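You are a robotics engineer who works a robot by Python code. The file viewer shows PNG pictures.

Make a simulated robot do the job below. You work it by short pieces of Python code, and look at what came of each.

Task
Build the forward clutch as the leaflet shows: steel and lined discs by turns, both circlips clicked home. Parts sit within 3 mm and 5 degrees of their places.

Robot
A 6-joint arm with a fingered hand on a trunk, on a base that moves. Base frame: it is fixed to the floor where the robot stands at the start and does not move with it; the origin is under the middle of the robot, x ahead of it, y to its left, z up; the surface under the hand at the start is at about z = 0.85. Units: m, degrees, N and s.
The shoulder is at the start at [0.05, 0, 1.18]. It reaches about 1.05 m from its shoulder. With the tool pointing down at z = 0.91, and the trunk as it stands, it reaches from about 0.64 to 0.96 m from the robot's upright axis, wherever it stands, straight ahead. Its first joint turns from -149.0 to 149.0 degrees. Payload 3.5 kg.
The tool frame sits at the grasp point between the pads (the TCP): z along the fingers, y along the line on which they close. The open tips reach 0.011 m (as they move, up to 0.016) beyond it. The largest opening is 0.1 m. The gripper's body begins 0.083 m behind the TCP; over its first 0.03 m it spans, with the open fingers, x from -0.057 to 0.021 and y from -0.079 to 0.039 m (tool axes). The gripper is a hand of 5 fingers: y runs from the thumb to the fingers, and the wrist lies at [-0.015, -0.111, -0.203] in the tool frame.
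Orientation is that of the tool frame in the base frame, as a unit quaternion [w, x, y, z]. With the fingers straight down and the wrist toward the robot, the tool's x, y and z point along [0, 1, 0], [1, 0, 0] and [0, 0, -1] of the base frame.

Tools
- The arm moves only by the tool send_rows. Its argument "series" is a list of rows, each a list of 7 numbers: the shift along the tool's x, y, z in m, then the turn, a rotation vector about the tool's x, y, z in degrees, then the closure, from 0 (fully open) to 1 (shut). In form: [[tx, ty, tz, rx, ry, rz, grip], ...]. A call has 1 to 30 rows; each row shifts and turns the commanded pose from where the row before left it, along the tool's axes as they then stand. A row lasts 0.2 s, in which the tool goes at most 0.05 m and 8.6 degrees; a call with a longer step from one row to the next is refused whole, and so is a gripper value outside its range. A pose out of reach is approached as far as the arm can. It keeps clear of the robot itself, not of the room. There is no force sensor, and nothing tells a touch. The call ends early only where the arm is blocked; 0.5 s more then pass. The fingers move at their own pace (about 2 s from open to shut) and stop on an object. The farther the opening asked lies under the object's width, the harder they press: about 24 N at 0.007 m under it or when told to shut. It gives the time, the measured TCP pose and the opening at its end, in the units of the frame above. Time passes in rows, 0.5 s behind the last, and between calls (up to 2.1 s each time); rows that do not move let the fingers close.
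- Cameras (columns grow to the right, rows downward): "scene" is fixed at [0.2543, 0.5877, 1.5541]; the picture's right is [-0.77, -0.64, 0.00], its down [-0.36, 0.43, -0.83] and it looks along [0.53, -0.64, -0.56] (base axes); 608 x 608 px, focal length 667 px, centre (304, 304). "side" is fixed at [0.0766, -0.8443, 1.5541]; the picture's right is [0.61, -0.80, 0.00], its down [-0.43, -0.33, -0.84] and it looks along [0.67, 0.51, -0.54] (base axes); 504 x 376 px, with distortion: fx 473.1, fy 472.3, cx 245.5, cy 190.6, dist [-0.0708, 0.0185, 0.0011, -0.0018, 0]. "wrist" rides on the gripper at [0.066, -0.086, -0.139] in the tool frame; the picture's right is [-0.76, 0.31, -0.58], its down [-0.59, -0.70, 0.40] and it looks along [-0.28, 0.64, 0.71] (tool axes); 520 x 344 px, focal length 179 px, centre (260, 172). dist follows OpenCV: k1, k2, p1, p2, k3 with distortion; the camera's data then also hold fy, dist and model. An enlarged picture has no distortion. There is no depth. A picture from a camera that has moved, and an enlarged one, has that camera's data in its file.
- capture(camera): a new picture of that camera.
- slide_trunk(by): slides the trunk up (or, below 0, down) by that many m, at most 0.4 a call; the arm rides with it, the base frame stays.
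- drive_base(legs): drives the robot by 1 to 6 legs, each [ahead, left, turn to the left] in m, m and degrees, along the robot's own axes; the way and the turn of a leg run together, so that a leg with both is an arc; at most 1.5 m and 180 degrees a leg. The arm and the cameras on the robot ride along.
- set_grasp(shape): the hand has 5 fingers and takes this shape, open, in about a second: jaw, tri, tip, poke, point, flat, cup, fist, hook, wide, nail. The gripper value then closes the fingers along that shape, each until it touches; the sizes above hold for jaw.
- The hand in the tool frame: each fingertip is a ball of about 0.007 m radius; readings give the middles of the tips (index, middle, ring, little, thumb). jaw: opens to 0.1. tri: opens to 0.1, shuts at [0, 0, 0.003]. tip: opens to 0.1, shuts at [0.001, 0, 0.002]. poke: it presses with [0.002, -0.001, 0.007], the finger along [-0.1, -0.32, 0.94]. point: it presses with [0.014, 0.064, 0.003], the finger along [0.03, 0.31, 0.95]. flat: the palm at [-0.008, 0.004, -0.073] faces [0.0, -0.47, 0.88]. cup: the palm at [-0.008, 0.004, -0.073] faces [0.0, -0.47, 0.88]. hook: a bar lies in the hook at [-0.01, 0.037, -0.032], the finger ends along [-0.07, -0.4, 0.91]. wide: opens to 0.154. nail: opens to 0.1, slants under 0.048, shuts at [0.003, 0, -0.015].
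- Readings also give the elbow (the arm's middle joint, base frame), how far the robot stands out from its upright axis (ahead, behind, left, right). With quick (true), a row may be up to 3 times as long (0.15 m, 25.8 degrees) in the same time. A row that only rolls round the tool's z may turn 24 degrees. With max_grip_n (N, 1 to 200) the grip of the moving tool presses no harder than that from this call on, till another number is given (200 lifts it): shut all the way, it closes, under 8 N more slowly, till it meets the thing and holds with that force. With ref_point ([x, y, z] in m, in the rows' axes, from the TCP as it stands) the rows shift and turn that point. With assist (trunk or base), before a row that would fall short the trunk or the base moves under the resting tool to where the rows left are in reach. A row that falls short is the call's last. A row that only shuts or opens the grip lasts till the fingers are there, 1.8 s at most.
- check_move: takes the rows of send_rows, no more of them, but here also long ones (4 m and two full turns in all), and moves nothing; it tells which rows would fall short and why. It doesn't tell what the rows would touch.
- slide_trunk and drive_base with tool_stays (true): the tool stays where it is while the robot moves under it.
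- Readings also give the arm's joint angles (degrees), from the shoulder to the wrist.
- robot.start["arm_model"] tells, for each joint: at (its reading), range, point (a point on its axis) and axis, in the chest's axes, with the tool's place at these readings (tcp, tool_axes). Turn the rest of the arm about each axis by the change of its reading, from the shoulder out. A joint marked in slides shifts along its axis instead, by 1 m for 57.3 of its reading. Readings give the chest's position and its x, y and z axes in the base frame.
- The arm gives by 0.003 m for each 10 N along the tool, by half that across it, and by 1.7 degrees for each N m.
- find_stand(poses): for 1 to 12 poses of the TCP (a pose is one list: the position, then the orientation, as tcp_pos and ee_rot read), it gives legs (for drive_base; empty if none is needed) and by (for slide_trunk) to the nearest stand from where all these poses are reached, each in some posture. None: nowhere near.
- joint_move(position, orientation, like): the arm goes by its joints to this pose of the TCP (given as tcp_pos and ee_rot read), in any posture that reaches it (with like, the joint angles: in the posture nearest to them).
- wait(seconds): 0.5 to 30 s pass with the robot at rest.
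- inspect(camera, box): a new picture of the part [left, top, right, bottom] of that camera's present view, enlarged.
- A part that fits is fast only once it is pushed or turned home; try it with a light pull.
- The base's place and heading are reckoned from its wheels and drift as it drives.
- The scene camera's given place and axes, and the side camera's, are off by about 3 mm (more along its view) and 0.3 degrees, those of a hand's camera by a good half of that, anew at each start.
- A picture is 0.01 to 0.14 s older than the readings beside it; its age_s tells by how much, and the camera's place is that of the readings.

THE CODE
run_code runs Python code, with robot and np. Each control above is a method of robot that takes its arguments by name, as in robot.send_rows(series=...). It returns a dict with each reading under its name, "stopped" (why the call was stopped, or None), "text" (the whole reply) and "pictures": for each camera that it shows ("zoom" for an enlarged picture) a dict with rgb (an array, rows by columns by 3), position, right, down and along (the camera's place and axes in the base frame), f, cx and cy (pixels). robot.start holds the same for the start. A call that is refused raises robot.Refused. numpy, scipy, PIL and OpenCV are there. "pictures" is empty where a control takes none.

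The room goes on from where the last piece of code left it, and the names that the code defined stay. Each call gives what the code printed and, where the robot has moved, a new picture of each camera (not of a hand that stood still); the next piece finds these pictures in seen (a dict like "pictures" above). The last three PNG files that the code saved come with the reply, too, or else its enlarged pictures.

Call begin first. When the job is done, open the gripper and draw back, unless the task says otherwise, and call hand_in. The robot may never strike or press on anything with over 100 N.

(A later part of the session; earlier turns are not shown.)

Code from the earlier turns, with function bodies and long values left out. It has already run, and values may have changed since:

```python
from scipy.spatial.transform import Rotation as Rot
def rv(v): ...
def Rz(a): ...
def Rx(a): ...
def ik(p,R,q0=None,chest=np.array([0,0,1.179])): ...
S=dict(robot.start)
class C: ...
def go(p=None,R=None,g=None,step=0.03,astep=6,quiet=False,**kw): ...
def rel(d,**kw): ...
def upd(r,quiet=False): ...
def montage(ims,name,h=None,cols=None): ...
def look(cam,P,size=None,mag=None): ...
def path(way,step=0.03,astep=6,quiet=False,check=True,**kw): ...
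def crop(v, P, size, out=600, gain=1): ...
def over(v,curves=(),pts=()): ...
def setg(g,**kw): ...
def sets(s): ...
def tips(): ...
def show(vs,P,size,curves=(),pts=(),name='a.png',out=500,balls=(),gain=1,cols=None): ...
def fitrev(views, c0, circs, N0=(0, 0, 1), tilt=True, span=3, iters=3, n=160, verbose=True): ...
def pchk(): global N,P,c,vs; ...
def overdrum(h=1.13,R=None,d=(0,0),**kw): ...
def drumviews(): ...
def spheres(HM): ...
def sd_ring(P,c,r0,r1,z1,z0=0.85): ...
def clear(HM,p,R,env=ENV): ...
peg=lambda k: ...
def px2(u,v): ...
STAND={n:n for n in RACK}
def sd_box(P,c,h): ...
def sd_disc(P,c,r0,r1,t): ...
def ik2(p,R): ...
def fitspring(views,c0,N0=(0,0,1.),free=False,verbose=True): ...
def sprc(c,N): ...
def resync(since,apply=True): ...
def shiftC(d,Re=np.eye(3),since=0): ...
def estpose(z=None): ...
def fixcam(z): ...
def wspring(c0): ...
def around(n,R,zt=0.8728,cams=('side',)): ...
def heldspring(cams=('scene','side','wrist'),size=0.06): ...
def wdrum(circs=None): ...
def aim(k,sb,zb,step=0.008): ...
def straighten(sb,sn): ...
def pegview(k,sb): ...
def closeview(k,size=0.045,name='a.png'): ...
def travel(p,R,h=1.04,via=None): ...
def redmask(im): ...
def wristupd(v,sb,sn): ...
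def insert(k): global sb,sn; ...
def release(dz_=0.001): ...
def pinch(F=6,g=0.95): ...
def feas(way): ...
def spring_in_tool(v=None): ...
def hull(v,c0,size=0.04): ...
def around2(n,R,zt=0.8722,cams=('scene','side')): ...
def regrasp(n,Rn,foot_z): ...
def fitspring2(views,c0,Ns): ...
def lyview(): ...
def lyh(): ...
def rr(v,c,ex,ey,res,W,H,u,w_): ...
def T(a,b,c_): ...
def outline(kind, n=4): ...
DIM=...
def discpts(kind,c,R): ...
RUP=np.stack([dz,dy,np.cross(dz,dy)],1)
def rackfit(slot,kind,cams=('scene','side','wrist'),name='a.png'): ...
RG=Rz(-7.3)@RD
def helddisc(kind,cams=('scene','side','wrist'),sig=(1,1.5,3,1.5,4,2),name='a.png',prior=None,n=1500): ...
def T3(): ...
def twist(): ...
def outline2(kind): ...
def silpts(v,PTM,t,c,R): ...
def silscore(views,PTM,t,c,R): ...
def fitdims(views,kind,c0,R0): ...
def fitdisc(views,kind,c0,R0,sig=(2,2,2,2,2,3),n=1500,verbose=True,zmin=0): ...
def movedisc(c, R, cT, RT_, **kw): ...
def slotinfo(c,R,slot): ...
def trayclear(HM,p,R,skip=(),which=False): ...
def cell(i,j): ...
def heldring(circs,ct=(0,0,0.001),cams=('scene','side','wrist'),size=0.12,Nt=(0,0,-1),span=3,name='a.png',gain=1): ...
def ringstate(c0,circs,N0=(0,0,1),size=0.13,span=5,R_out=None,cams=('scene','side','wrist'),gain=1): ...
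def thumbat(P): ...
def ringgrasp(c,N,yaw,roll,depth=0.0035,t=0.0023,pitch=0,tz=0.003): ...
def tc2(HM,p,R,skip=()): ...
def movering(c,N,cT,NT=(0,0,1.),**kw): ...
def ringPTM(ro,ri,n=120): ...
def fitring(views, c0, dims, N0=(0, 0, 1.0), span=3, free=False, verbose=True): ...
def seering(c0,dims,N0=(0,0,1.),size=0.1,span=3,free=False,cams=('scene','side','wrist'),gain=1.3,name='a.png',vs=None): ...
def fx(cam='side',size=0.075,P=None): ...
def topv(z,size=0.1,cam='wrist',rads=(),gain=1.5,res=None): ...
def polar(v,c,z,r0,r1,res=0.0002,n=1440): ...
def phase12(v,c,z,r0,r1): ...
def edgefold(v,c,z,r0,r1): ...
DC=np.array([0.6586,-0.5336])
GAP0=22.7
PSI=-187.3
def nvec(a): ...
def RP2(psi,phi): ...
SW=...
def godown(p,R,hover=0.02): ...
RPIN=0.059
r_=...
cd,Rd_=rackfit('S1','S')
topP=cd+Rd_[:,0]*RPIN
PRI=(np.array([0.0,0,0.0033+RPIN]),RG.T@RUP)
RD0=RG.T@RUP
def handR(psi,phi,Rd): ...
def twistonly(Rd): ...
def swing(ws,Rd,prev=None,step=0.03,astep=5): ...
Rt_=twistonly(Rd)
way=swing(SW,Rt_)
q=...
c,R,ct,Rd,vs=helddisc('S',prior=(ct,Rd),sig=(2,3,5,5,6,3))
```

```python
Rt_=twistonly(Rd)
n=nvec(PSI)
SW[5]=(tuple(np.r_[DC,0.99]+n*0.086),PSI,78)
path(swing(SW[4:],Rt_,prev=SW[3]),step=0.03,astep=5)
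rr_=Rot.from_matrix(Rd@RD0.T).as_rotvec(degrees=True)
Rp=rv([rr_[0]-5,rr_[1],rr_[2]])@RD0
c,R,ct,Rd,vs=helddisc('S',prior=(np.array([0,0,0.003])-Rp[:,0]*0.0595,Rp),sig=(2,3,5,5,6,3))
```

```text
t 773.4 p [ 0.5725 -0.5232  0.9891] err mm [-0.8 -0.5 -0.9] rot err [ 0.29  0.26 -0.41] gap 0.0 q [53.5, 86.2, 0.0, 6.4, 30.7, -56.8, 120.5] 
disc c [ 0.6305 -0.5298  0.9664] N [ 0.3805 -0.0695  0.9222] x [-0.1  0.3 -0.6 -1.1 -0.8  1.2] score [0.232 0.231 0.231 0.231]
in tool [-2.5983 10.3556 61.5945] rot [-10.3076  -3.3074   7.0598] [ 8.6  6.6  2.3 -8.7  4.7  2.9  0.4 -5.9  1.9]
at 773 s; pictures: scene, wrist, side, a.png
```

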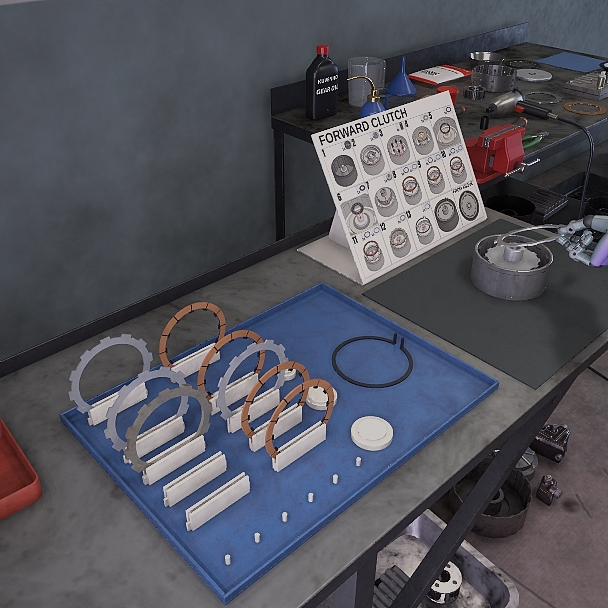

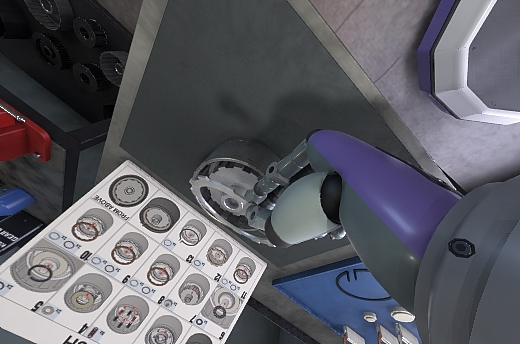

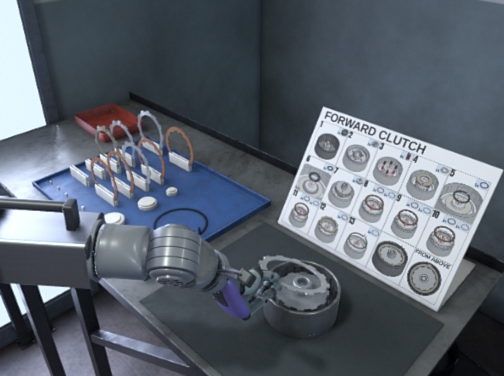

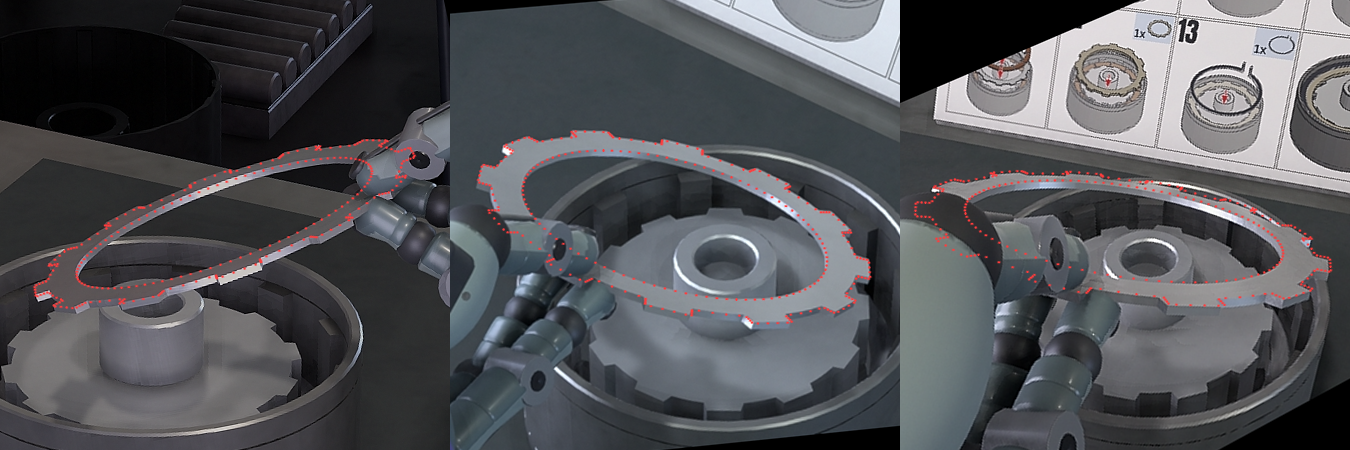

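```python
def discR(psi,tilt): return RP2(psi,90-tilt)@RD0
def handfor(ct,Rd,psi,tilt,rad,z,rp=0.0595,lat=0):
    # hand pose that puts the pinch point at radius rad, height z, disc tilted by tilt (near side up)
    Rh=discR(psi,tilt)@Rd.T;pp=ct+Rd[:,0]*rp
    return np.r_[DC,z]+nvec(psi)*rad+nvec(psi+90)*lat-Rh@pp,Rh
def gocorr(p,R,**kw):
    pe,Re=estpose();A=R@Re.T
    return go(C.p+(p-pe),A@C.R,**kw)
def discinfo(c,R,psi=None):
    psi=PSI if psi is None else psi;n=nvec(psi);l=nvec(psi+90);N=R[:,2]*np.sign(R[2,2])
    ph=np.degrees(np.arctan2(R[1,0],R[0,0]))
    print('disc: d %.1f lat %.1f z %.4f tilt(near up) %.1f roll %.1f phase err %.1f (az %.1f)'%((c[:2]-DC)@n[:2]*1000,(c[:2]-DC)@l[:2]*1000,c[2],np.degrees(np.arcsin(-N@n)),np.degrees(np.arcsin(-N@l)),(ph-GAP0+15)%30-15,ph))
discinfo(c,R)
p,Rh=handfor(ct,Rd,PSI,14,0.0805,0.975);print(ik(p,Rh,S['joint angles']),ik(p-[0,0,0.055],Rh,S['joint angles']))
gocorr(p,Rh,step=0.01,astep=3,quiet=True)
rel([0,0,-0.028],step=0.007)
c,R,ct,Rd,vs=helddisc('S',prior=(ct,Rd),sig=(1.5,2,3,3,3,2));discinfo(c,R)
```

```text
disc: d 28.3 lat -0.2 z 0.9664 tilt(near up) 22.7 roll -1.2 phase err 2.9 (az 175.6)
(array([ 53.5607,  81.6077,   0.    ,   5.5249,  40.3819, -46.192 , 113.1968]), 3.3801252591367855e-14) (array([ 53.5634,  76.2881,   0.    ,   6.1286,  44.0605, -42.2511, 108.0681]), 2.3094598239418002e-14)
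t 775.9 p [ 0.5745 -0.5217  0.9472] err mm [-1.8 -1.3 -0. ] rot err [0.44 0.08 0.01] gap 0.0022 q [53.8, 78.8, 0.0, 5.7, 42.7, -44.4, 110.0] 
disc c [ 0.6342 -0.5332  0.9291] N [ 0.2945 -0.1006  0.9503] x [ 0.3  2.6 -3.8 -3.7 -4.2 -3.1] score [0.223 0.223 0.223 0.223]
in tool [-0.4748 14.2924 60.7077] rot [-14.5639  -0.3099  10.1618] [ 6.6  7.6  1.7 -8.4  4.3  3.4  1.4 -6.9  3. ]
disc: d 24.3 lat 2.7 z 0.9291 tilt(near up) 17.8 roll -3.6 phase err -2.7 (az 170.0)
at 776 s; pictures: scene, wrist, side, a.png
```

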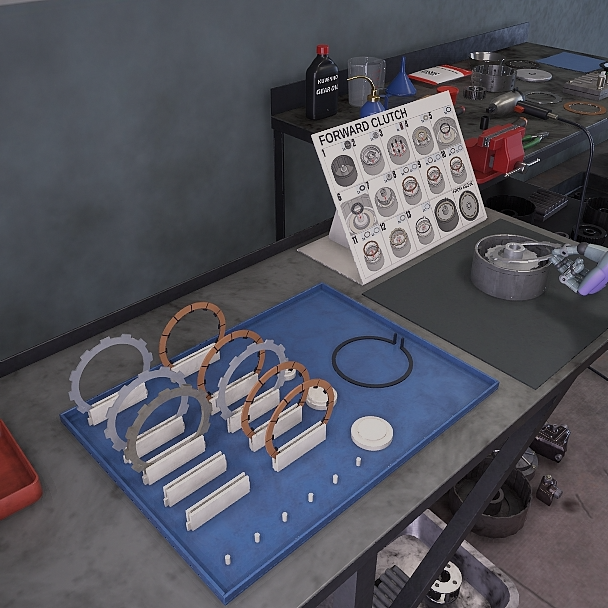

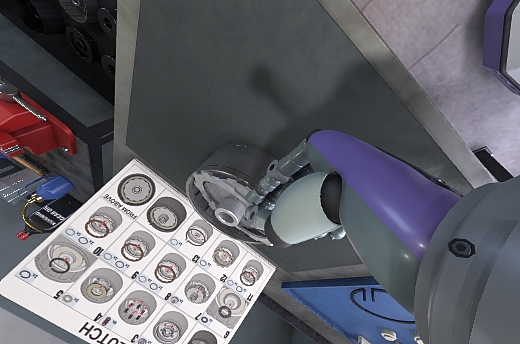

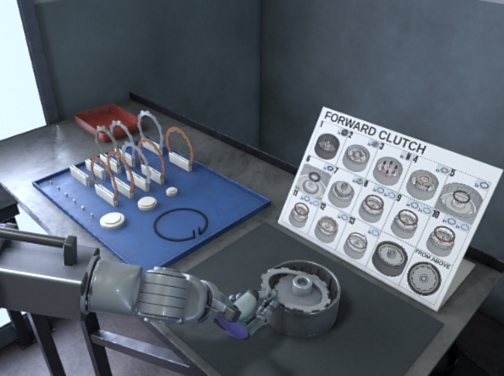

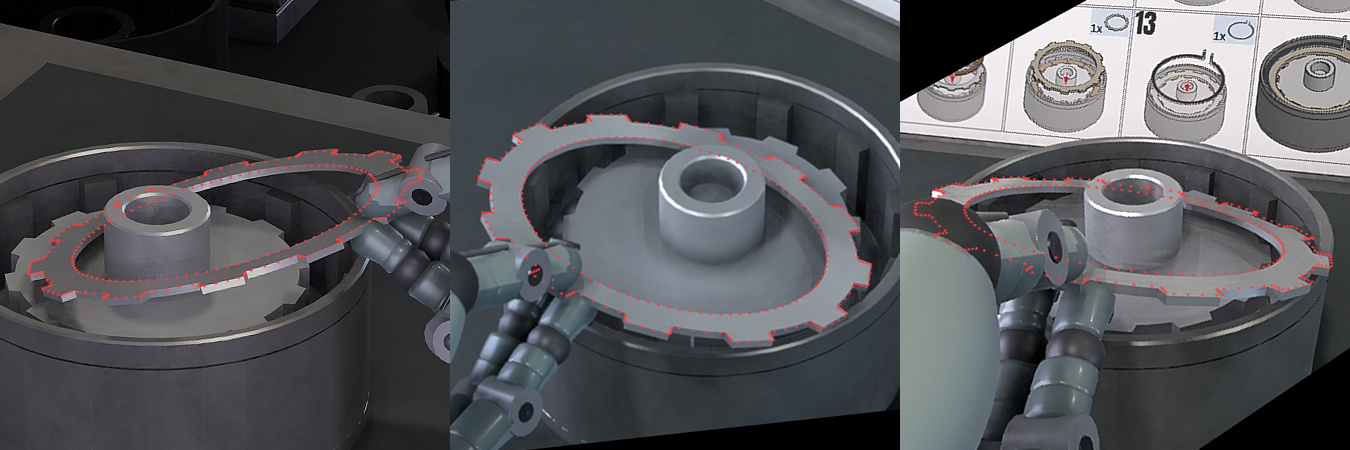

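```python
Rd2=Rot.from_matrix([Rd,rv([-14.5,-3.3,7])@RD0]).mean([0.65,0.35]).as_matrix()
pp=ct+Rd[:,0]*0.0595;ct2=pp-Rd2[:,0]*0.0595
p,Rh=handfor(ct2,Rd2,PSI,19,0.081,0.934)
gocorr(p,Rh,step=0.005,astep=2,quiet=True)
rel([0,0,-0.0118],step=0.004)
def drumdisc(kind,c0,R0,sig=(2,2,2,2,2,2),cams=('scene','side','wrist'),name='a.png',n=1500,size=0.16,gain=1.3,vs=None):
    vs=vs or [look(k_,c0,0.16) for k_ in cams]
    c,R=fitdisc(vs,kind,np.array(c0),R0,sig=sig,n=n)
    PTM=outline2(kind)
    montage([over(crop(v,c,size,500,gain),[silpts(v,PTM,DIM[kind]['t'],c,R)[0]]) for v in vs],name)
    discinfo(c,R);return c,R
c,R=drumdisc('S',np.r_[DC,0.922]+n*0.0215,discR(PSI,0),sig=(2,2,1.5,2,3,3))
```

```text
t 777.9 p [ 0.5732 -0.5219  0.9223] err mm [-2.9 -1.4  0.2] rot err [ 0.59 -0.28  0.02] gap 0.0002 q [54.2, 76.7, 0.0, 6.2, 44.2, -44.1, 105.0] 
disc c [ 0.6374 -0.5278  0.9212] N [ 0.023  -0.005   0.9997] x [ 0.3 -3.  -0.8 -0.2 -1.4  2.4] score [0.26 0.26 0.26 0.26]
disc: d 21.8 lat -3.0 z 0.9212 tilt(near up) 1.3 roll -0.1 phase err 2.3 (az 175.0)
at 778 s; pictures: scene, wrist, side, a.png
```

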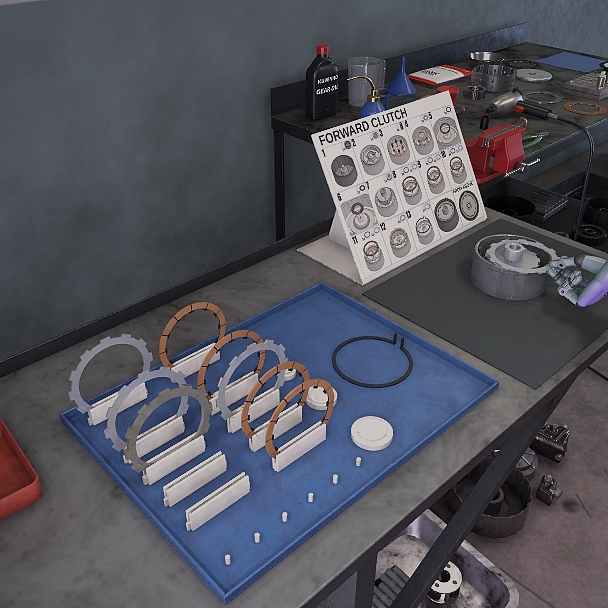

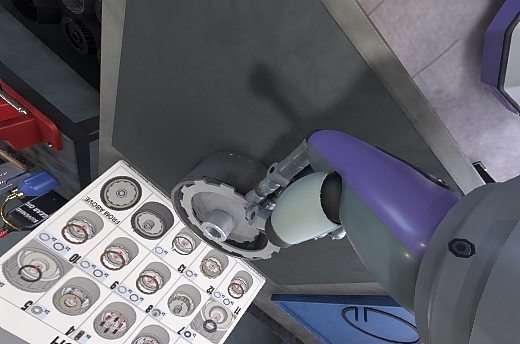

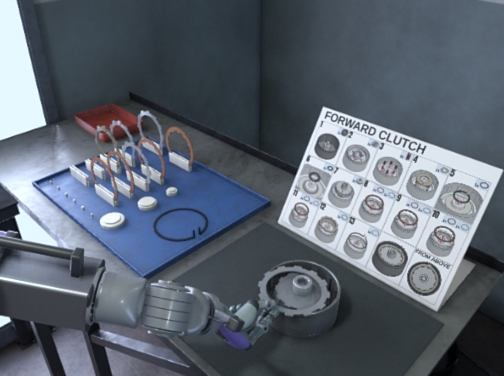

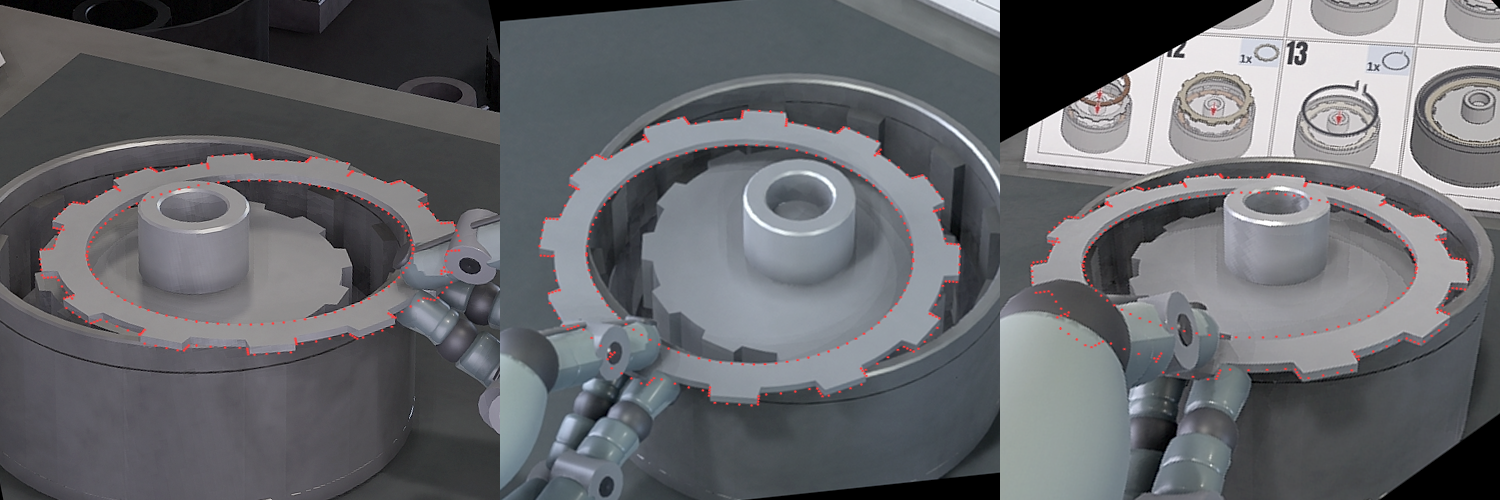

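```python
l=nvec(PSI+90)
go(C.p+l*0.0005+[0,0,-0.0007],Rz(-2.0)@C.R,astep=1,quiet=True)
print(setg(0.84)[[0,1,4]].ravel()*1000,S['finger_gap'])
c,R=drumdisc('S',c+l*0.002,Rz(-2)@R,sig=(2,2,1.5,2,2,2),name='b.png')
rel(n*0.025,step=0.005)
c,R=drumdisc('S',c,R,sig=(1,1,1,1,1,1),n=600)
```

```text
[  9.5  15.2   3.4  -8.4  15.    3.8  -0.1 -15.7   3.3] 0.0174
disc c [ 0.6382 -0.5283  0.9212] N [-0.0027  0.      1.    ] x [-0.9 -1.6  0.   0.2  1.6  2.1] score [0.261 0.261 0.261 0.261]
disc: d 20.9 lat -2.6 z 0.9212 tilt(near up) -0.2 roll -0.0 phase err 2.3 (az 175.0)
t 781.9 p [ 0.5493 -0.5186  0.9216] err mm [-1.9 -0.8  0.2] rot err [ 0.46 -0.03  0.1 ] gap 0.0173 q [55.4, 76.2, 0.0, 5.0, 44.0, -43.3, 105.1] 
disc c [ 0.6382 -0.5285  0.9212] N [-0.0036  0.002   1.    ] x [-0.   0.2 -0.   0.1  0.1  0. ] score [0.277 0.277 0.277 0.277]
disc: d 20.9 lat -2.4 z 0.9212 tilt(near up) -0.2 roll 0.1 phase err 2.3 (az 175.0)
at 782 s; pictures: scene, wrist, side, b.png, a.png
```

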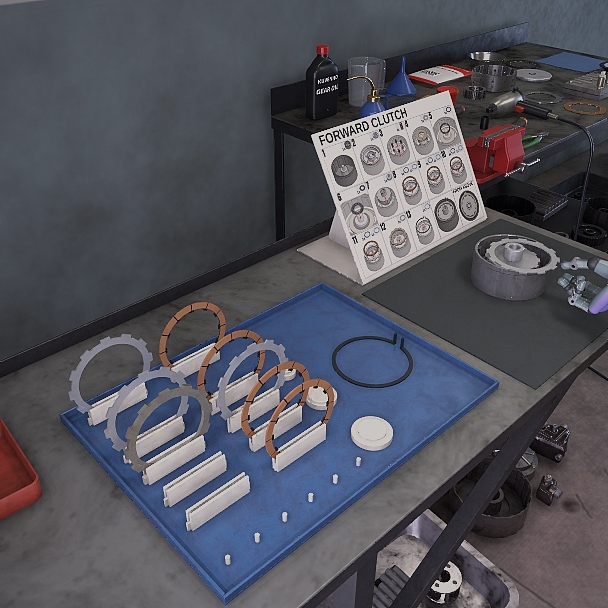

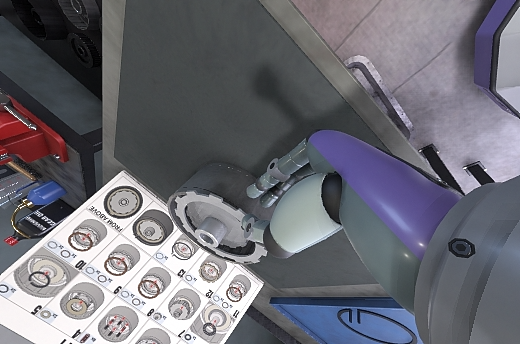

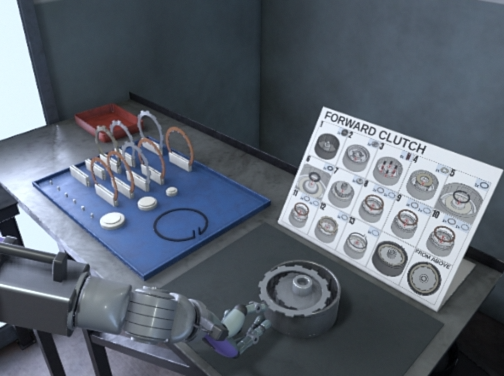

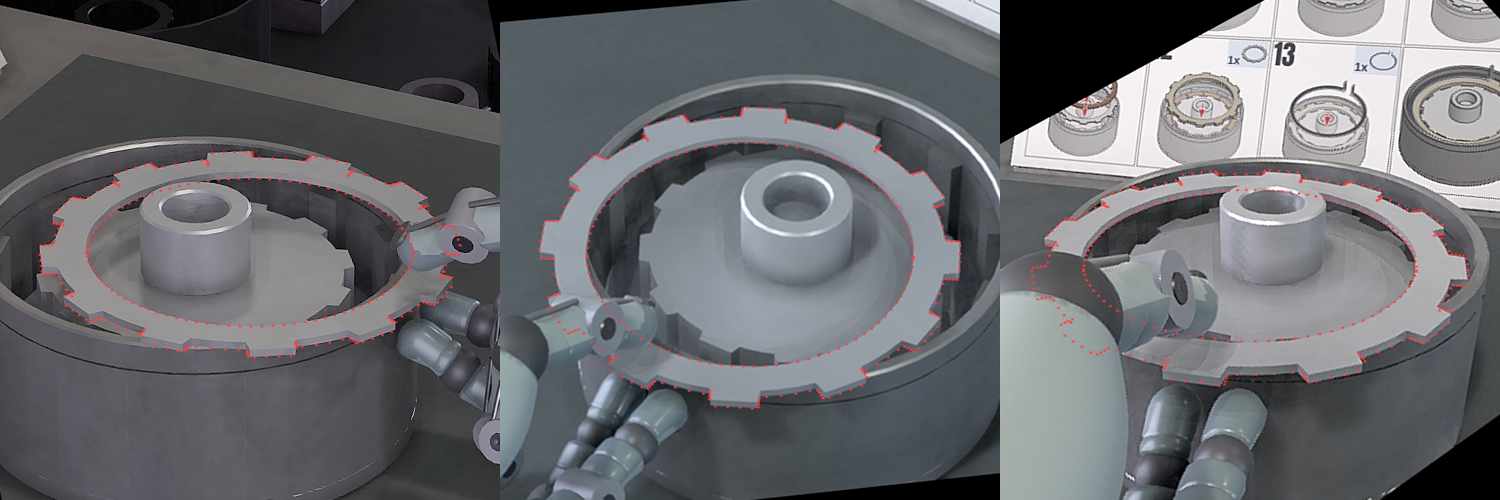

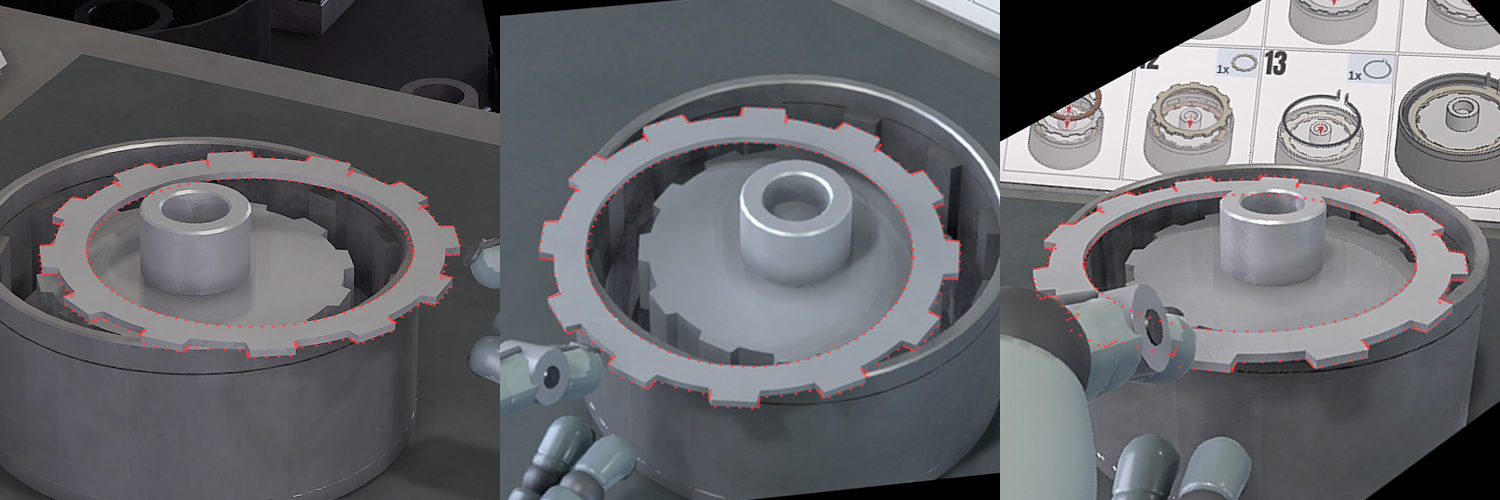

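```python
STAND['S1']=None
def upright(z=0.975,psi1=-97.3):
    rel([0,0,0.99-C.p[2]],step=0.02,quiet=True)
    path([(np.array([0.585,-0.51,1.01]),RP2(-170,55),C.g),(np.array([0.61,-0.51,1.01]),RP2(-140,28),C.g),(np.r_[DC,0.995]+nvec(PSI)*0.02,RP2(psi1,0),0.0)],step=0.03,astep=7,quiet=True)
upright()
print(setg(0.01)[[0,1,4]].ravel()*1000)
def presspose(c,R,z,off=0.008):
    ph=np.degrees(np.arctan2(R[1,0],R[0,0]));ph=PSI+(ph-PSI+15)%30-15
    return np.r_[c[:2],z]+nvec(ph)*off,RP2(ph+90,0)
p,Rh=presspose(c,R,0.9331)
go(p+[0,0,0.02],Rh,step=0.015,quiet=True)
gocorr(p+[0,0,0.004],Rh,step=0.006,quiet=True)
pe,Re=estpose();print((pe-p)*1000,(pe-C.p)*1000)
rel(p-pe+[0,0,-0.0015],step=0.002)
print((estpose()[0]-p)*1000)
c,R=drumdisc('S',c,R,sig=(1,1,1,1,1,1),n=600)
```

```text
[  9.   56.3  -0.2  -8.5  57.5   4.7   0.3 -58.    2.7]
[ 0.9648 -0.3062  4.4415] [-0.4305 -0.9612 -0.1876]
t 791.0 p [ 0.6296 -0.527   0.9318] err mm [-1.1 -0.1  0. ] rot err [ 0.14 -0.15 -0.12] gap 0.099 q [36.0, 86.4, 0.0, 13.0, -33.3, -68.6, 66.6] 
[-0.3177  0.4212 -1.5016]
disc c [ 0.6384 -0.5284  0.9215] N [-0.0029  0.0019  1.    ] x [-0.2 -0.2  0.2  0.  -0.   0.2] score [0.237 0.237 0.237 0.237]
disc: d 20.7 lat -2.6 z 0.9215 tilt(near up) -0.2 roll 0.1 phase err 2.5 (az 175.2)
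at 791 s; pictures: scene, wrist, side, a.png
```

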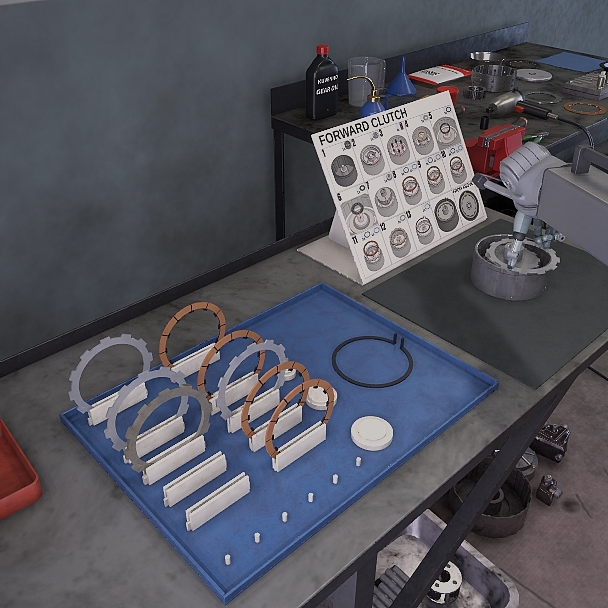

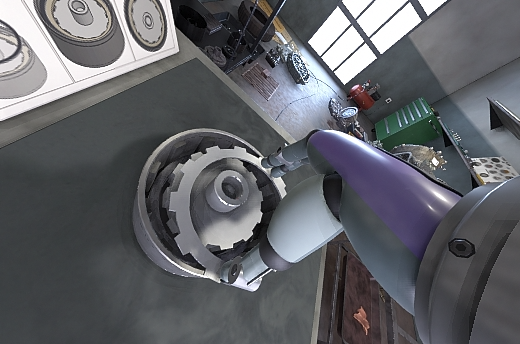

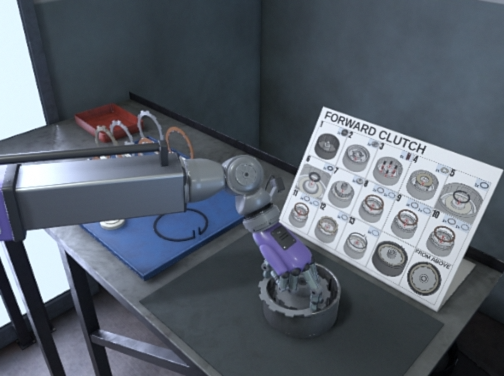

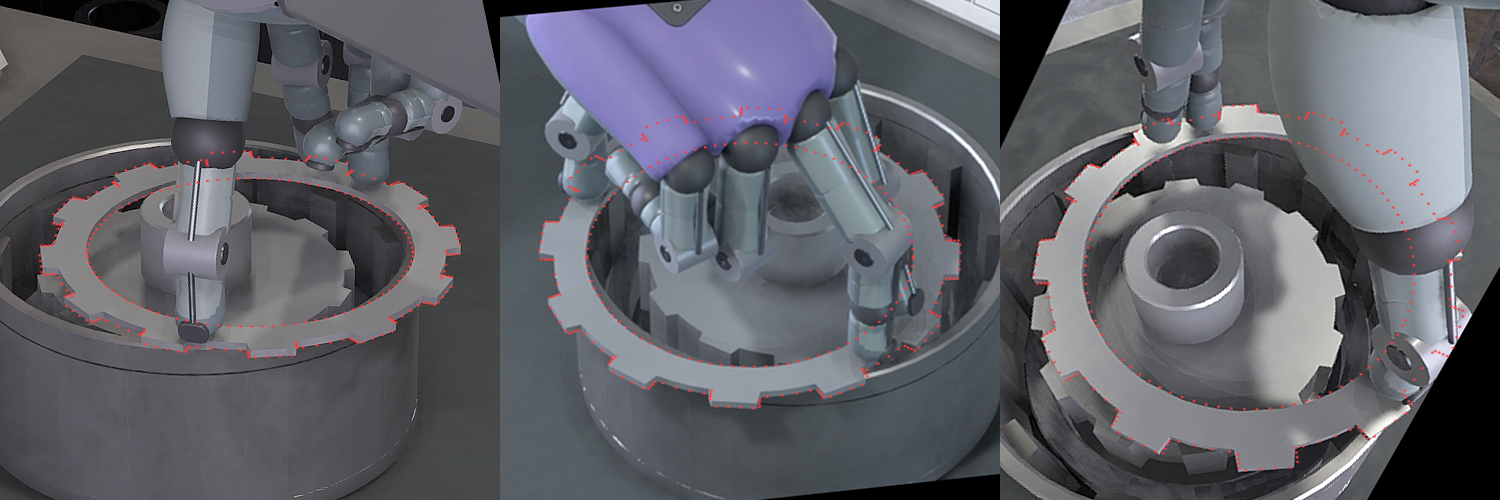

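```python
def dragto(c,R,cT,dphi,step=0.002,**kw):
    A=Rz(dphi);pe,Re=estpose()
    d=np.r_[cT[:2]-c[:2],0]+(A-np.eye(3))@np.r_[(pe-c)[:2],0]
    go(C.p+d,A@C.R,step=step,astep=0.7,**kw);return np.r_[cT[:2],c[2]],A@R
def pherr(R): return (np.degrees(np.arctan2(R[1,0],R[0,0]))-GAP0+15)%30-15
rel([0,0,-0.0013])
c1,R1d=dragto(c,R,DC+n[:2]*0.011,-pherr(R))
c,R=drumdisc('S',c1,R1d,sig=(2,2,1,1,1,2),n=1000)
```

```text
t 791.6 p [ 0.6287 -0.5279  0.931 ] err mm [-2.  -1.   0.5] rot err [ 0.37 -0.16 -0.  ] gap 0.0987 q [36.1, 86.4, 0.0, 13.1, -33.1, -68.6, 66.5] 
t 793.1 p [ 0.6373 -0.5311  0.9309] err mm [-2.7 -0.8  0.4] rot err [ 0.38 -0.05  0.  ] gap 0.0981 q [35.6, 86.5, 0.0, 13.9, -33.8, -70.5, 68.9] 
disc c [ 0.6428 -0.5303  0.9211] N [ 0.0112 -0.0031  0.9999] x [ 5.1 -1.2 -0.3 -0.2 -0.9  3.2] score [0.233 0.233 0.233 0.233]
disc: d 16.1 lat -1.2 z 0.9211 tilt(near up) 0.7 roll -0.1 phase err 3.0 (az 175.7)
at 793 s; pictures: scene, wrist, side, a.png
```

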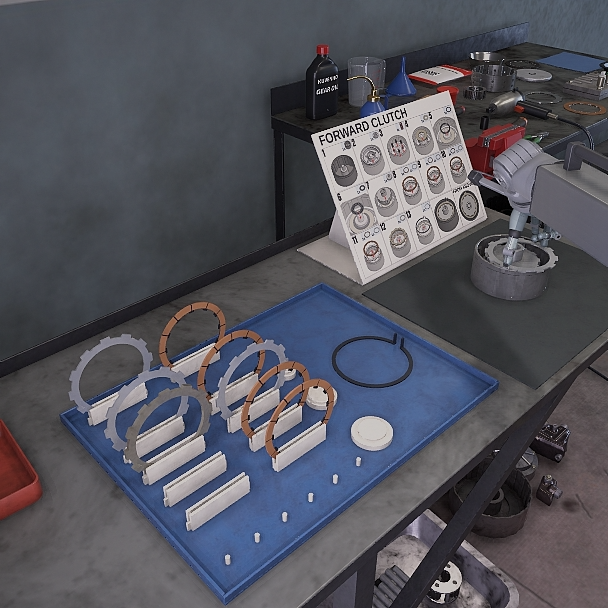

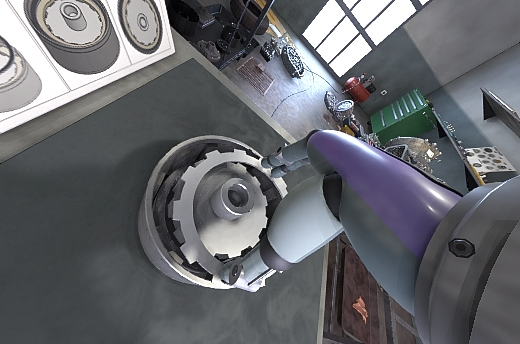

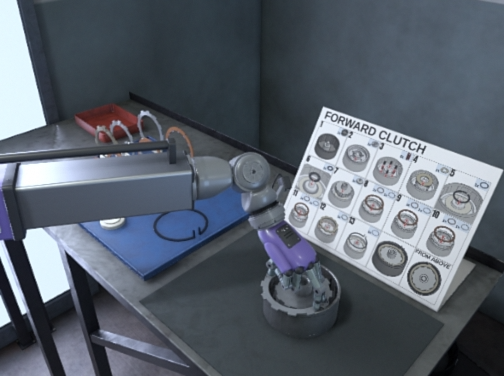

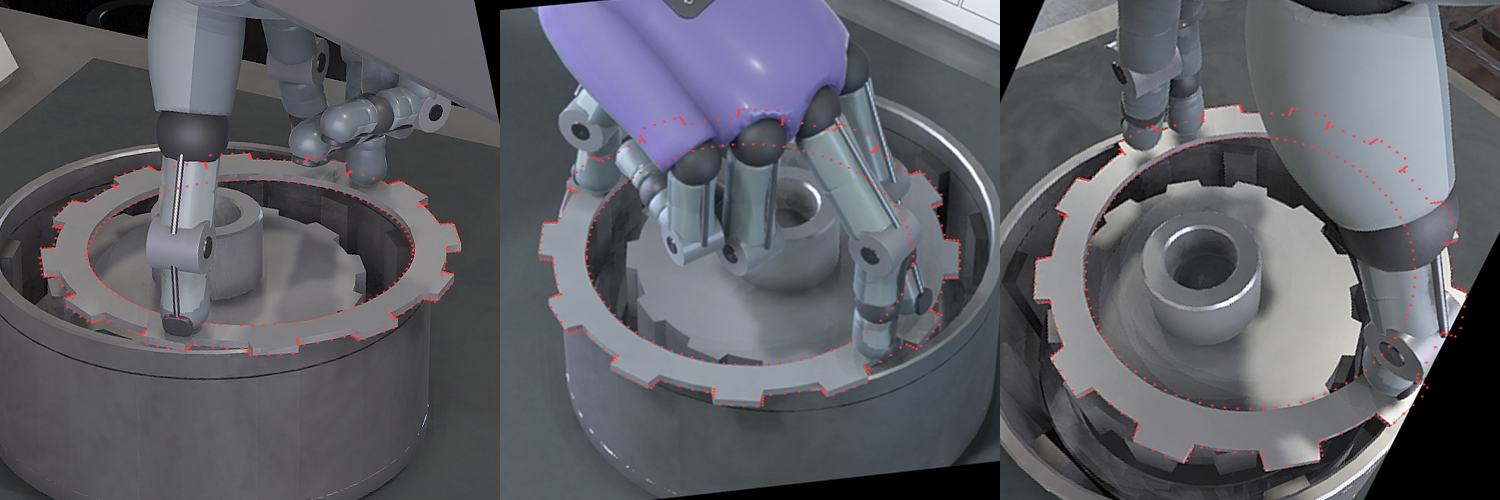

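```python
go(C.p+[0,0,-0.001],C.R@Rx(-0.5))
print((C.R@[0,-0.058,0])[2]*1000)
c1,R1d=dragto(c,R,DC+n[:2]*0.0105,-pherr(R))
c,R=drumdisc('S',c1,R1d,sig=(3,2,1,1,1,2),n=1000)
```

```text
t 793.9 p [ 0.6372 -0.5323  0.9318] err mm [-2.8 -2.   2.3] rot err [0.54 0.02 0.12] gap 0.0993 q [35.6, 86.4, 0.0, 13.8, -34.1, -70.3, 69.0] 
-0.532839630185405
t 795.4 p [ 0.6426 -0.5319  0.9319] err mm [-2.7  0.2  2.4] rot err [ 0.31 -0.1   0.16] gap 0.0989 q [35.1, 86.5, 0.0, 14.4, -35.1, -72.2, 72.0] 
disc c [ 0.6437 -0.5303  0.921 ] N [ 0.0245 -0.0085  0.9997] x [ 4.7 -1.4 -0.2 -0.2 -0.8  2.6] score [0.231 0.23  0.23  0.23 ]
disc: d 15.3 lat -1.4 z 0.9210 tilt(near up) 1.5 roll -0.3 phase err 2.5 (az 175.2)
at 795 s; pictures: scene, wrist, side, a.png
```

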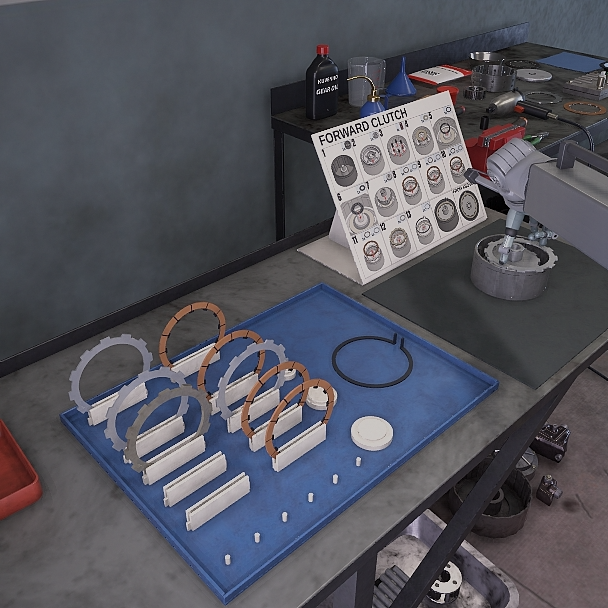

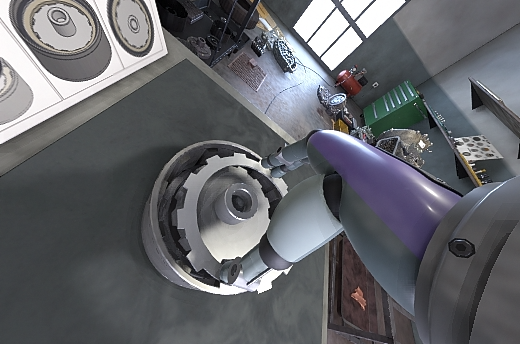

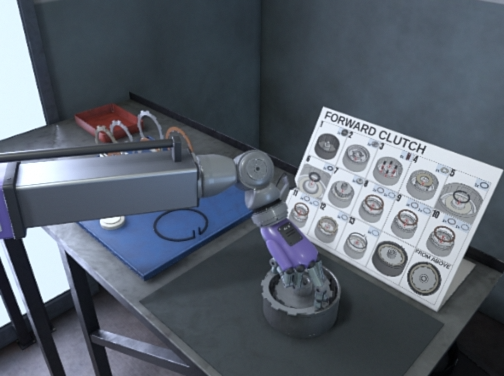

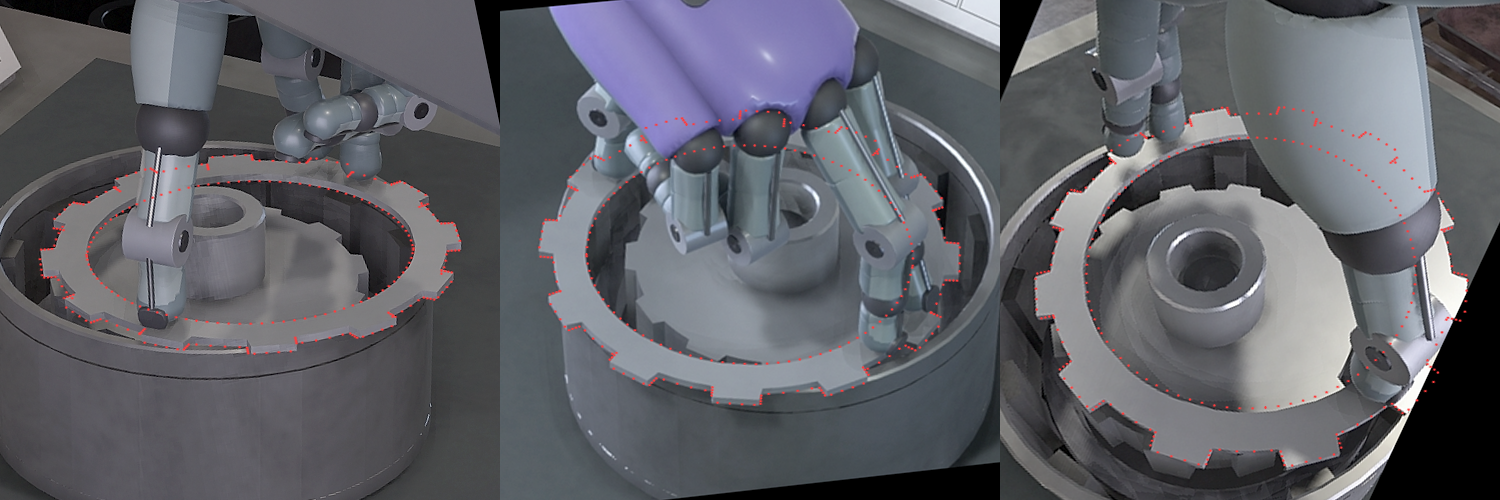

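```python
rel([0,0,0.012],step=0.004,quiet=True)
setg(0.55);print(setg(0.55)[[0,1,4]].ravel()*1000)
def pullpose(cxy,az,z,back=0.0,reach=0.0343):
    # az: direction from the drum centre to the near side; thumb and index pull on the far inner edge
    Rh=RP2(az+90-8.5,0)
    mid=np.r_[cxy[:2],z]-nvec(az)*(reach-back)
    return mid-Rh@np.array([0.0045,-0.0005,0.0033]),Rh
p,Rh=pullpose(c,PSI+pherr(R),0.9165,back=0.006)
gocorr(p+[0,0,0.022],Rh,step=0.012,quiet=True)
gocorr(p,Rh,step=0.006,quiet=True)
pe,Re=estpose();print((pe-p)*1000)
p,Rh=pullpose(DC+n[:2]*0.0105,PSI,0.9165)
gocorr(p,Rh,step=0.002,astep=0.7)
print((estpose()[0]-p)*1000)
c,R=drumdisc('S',np.r_[DC,0.9212]+n*0.0105,discR(PSI+1,0),sig=(3,2,1,1,2,2),n=1000)
```

```text
[  9.2  29.9   4.1  -8.5  28.9   3.8   0.1 -30.1   3.7]
[-0.6716  0.6896  0.5898]
t 802.7 p [ 0.6776 -0.5357  0.9192] err mm [-1.5 -0.5 -0.4] rot err [ 0.07  0.32 -0.23] gap 0.0441 q [33.4, 85.8, 0.0, 16.7, -36.3, -76.0, 78.3] 
[ 0.1561 -0.2313 -0.5394]
disc c [ 0.6472 -0.531   0.9196] N [ 0.1628 -0.062   0.9847] x [  1.1  -1.2  -1.6  -2.7 -10.2   0.3] score [0.228 0.228 0.227 0.226]
disc: d 11.6 lat -1.1 z 0.9196 tilt(near up) 9.8 roll -2.3 phase err 1.5 (az 174.2)
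at 803 s; pictures: scene, wrist, side, a.png
```

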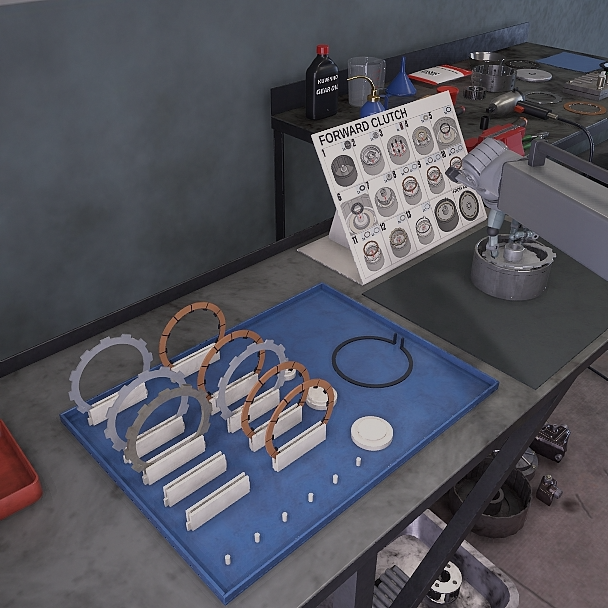

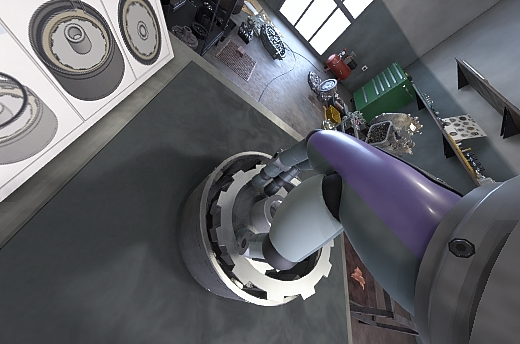

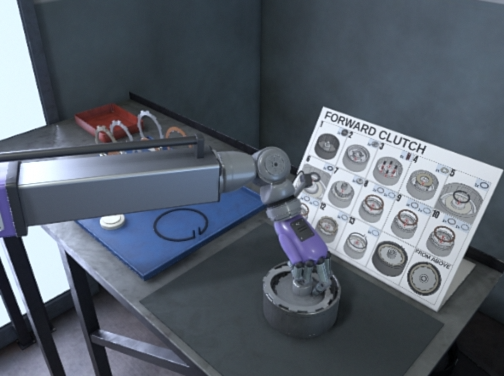

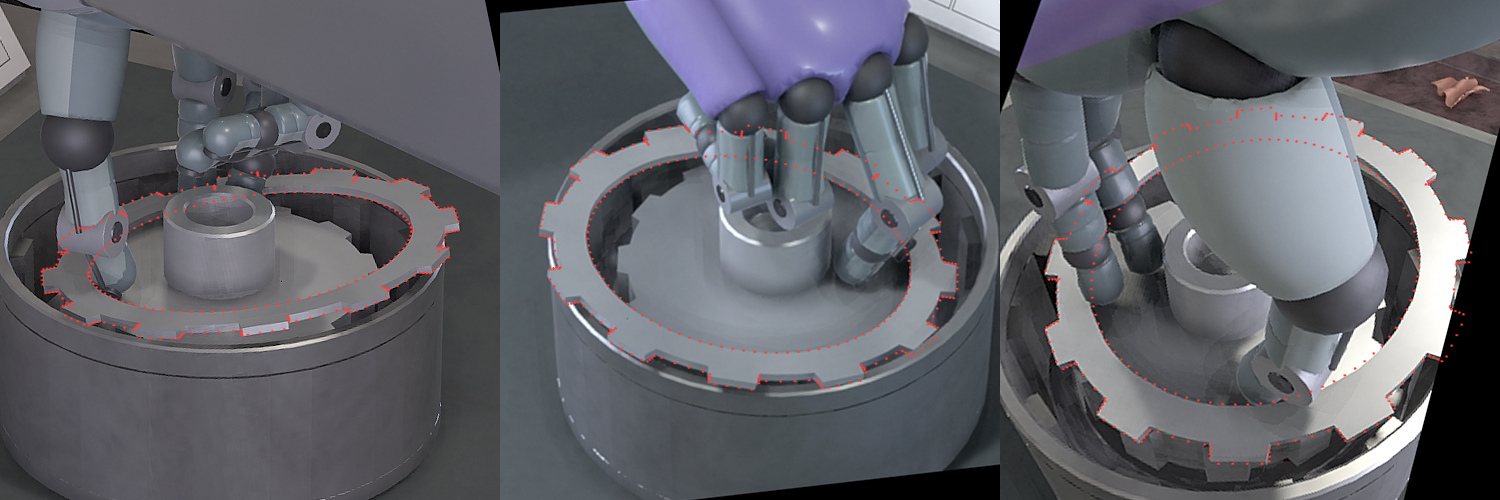

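```python
go(C.p-n*0.0075+l*0.0008+[0,0,-0.0008],Rz(-0.8)@C.R,step=0.0015,quiet=True)
c,R=drumdisc('S',c-n*0.0075+l*0.0008-[0,0,0.001],R,sig=(2,2,2,2,3,2),n=1500)
```

```text
disc c [ 0.6538 -0.5324  0.9172] N [ 0.1548 -0.0192  0.9878] x [ 0.6 -0.2 -1.5  2.5  0.8 -0.1] score [0.232 0.232 0.232 0.232]
disc: d 5.0 lat -0.6 z 0.9172 tilt(near up) 9.0 roll 0.0 phase err 1.4 (az 174.1)
at 804 s; pictures: scene, wrist, side, a.png
```

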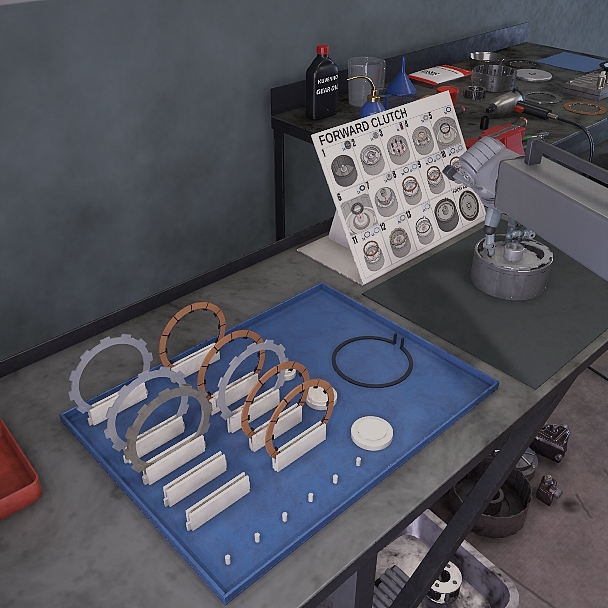

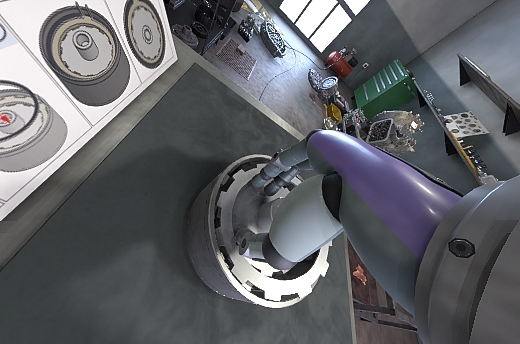

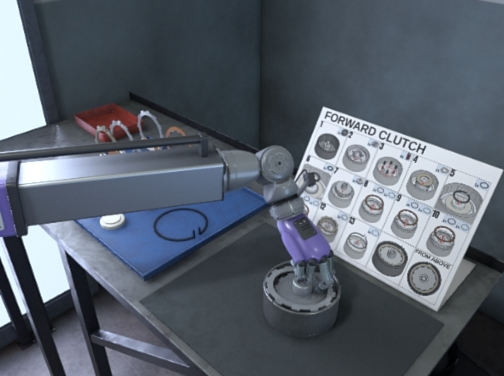

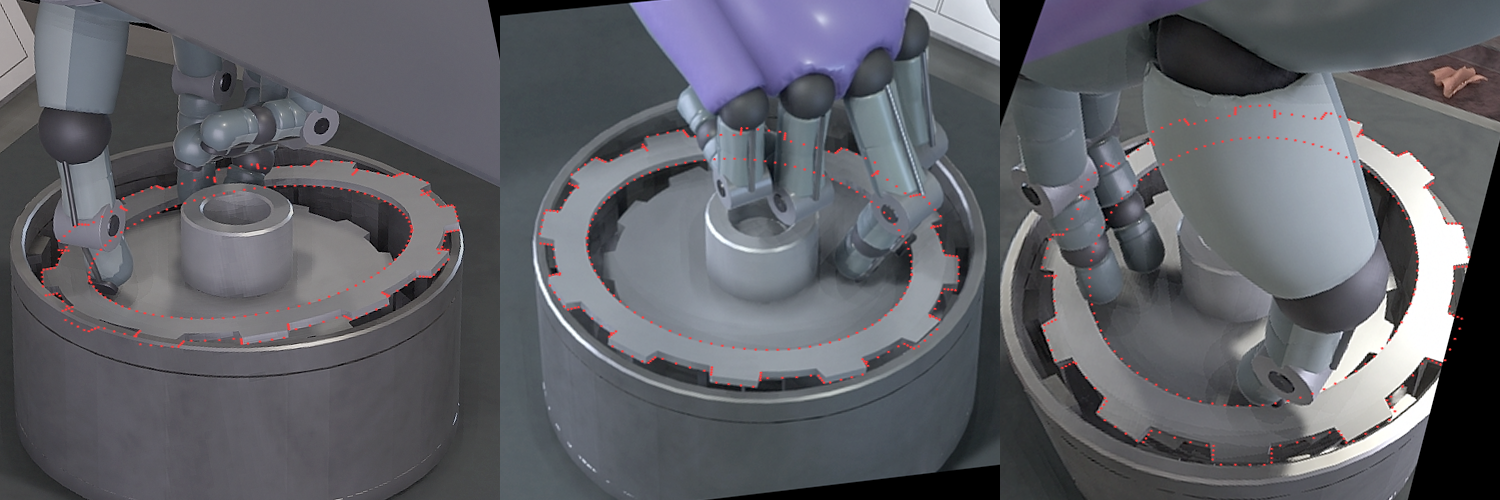

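```python
go(C.p-n*0.0056+l*0.0004+[0,0,-0.0003],step=0.001,quiet=True)
vs=[look(k_,np.r_[DC,0.905],0.16) for k_ in ('scene','side','wrist')]
show(vs,np.r_[DC,0.905],0.16,gain=1.5)
```

```text
at 806 s; pictures: scene, wrist, side, a.png
```

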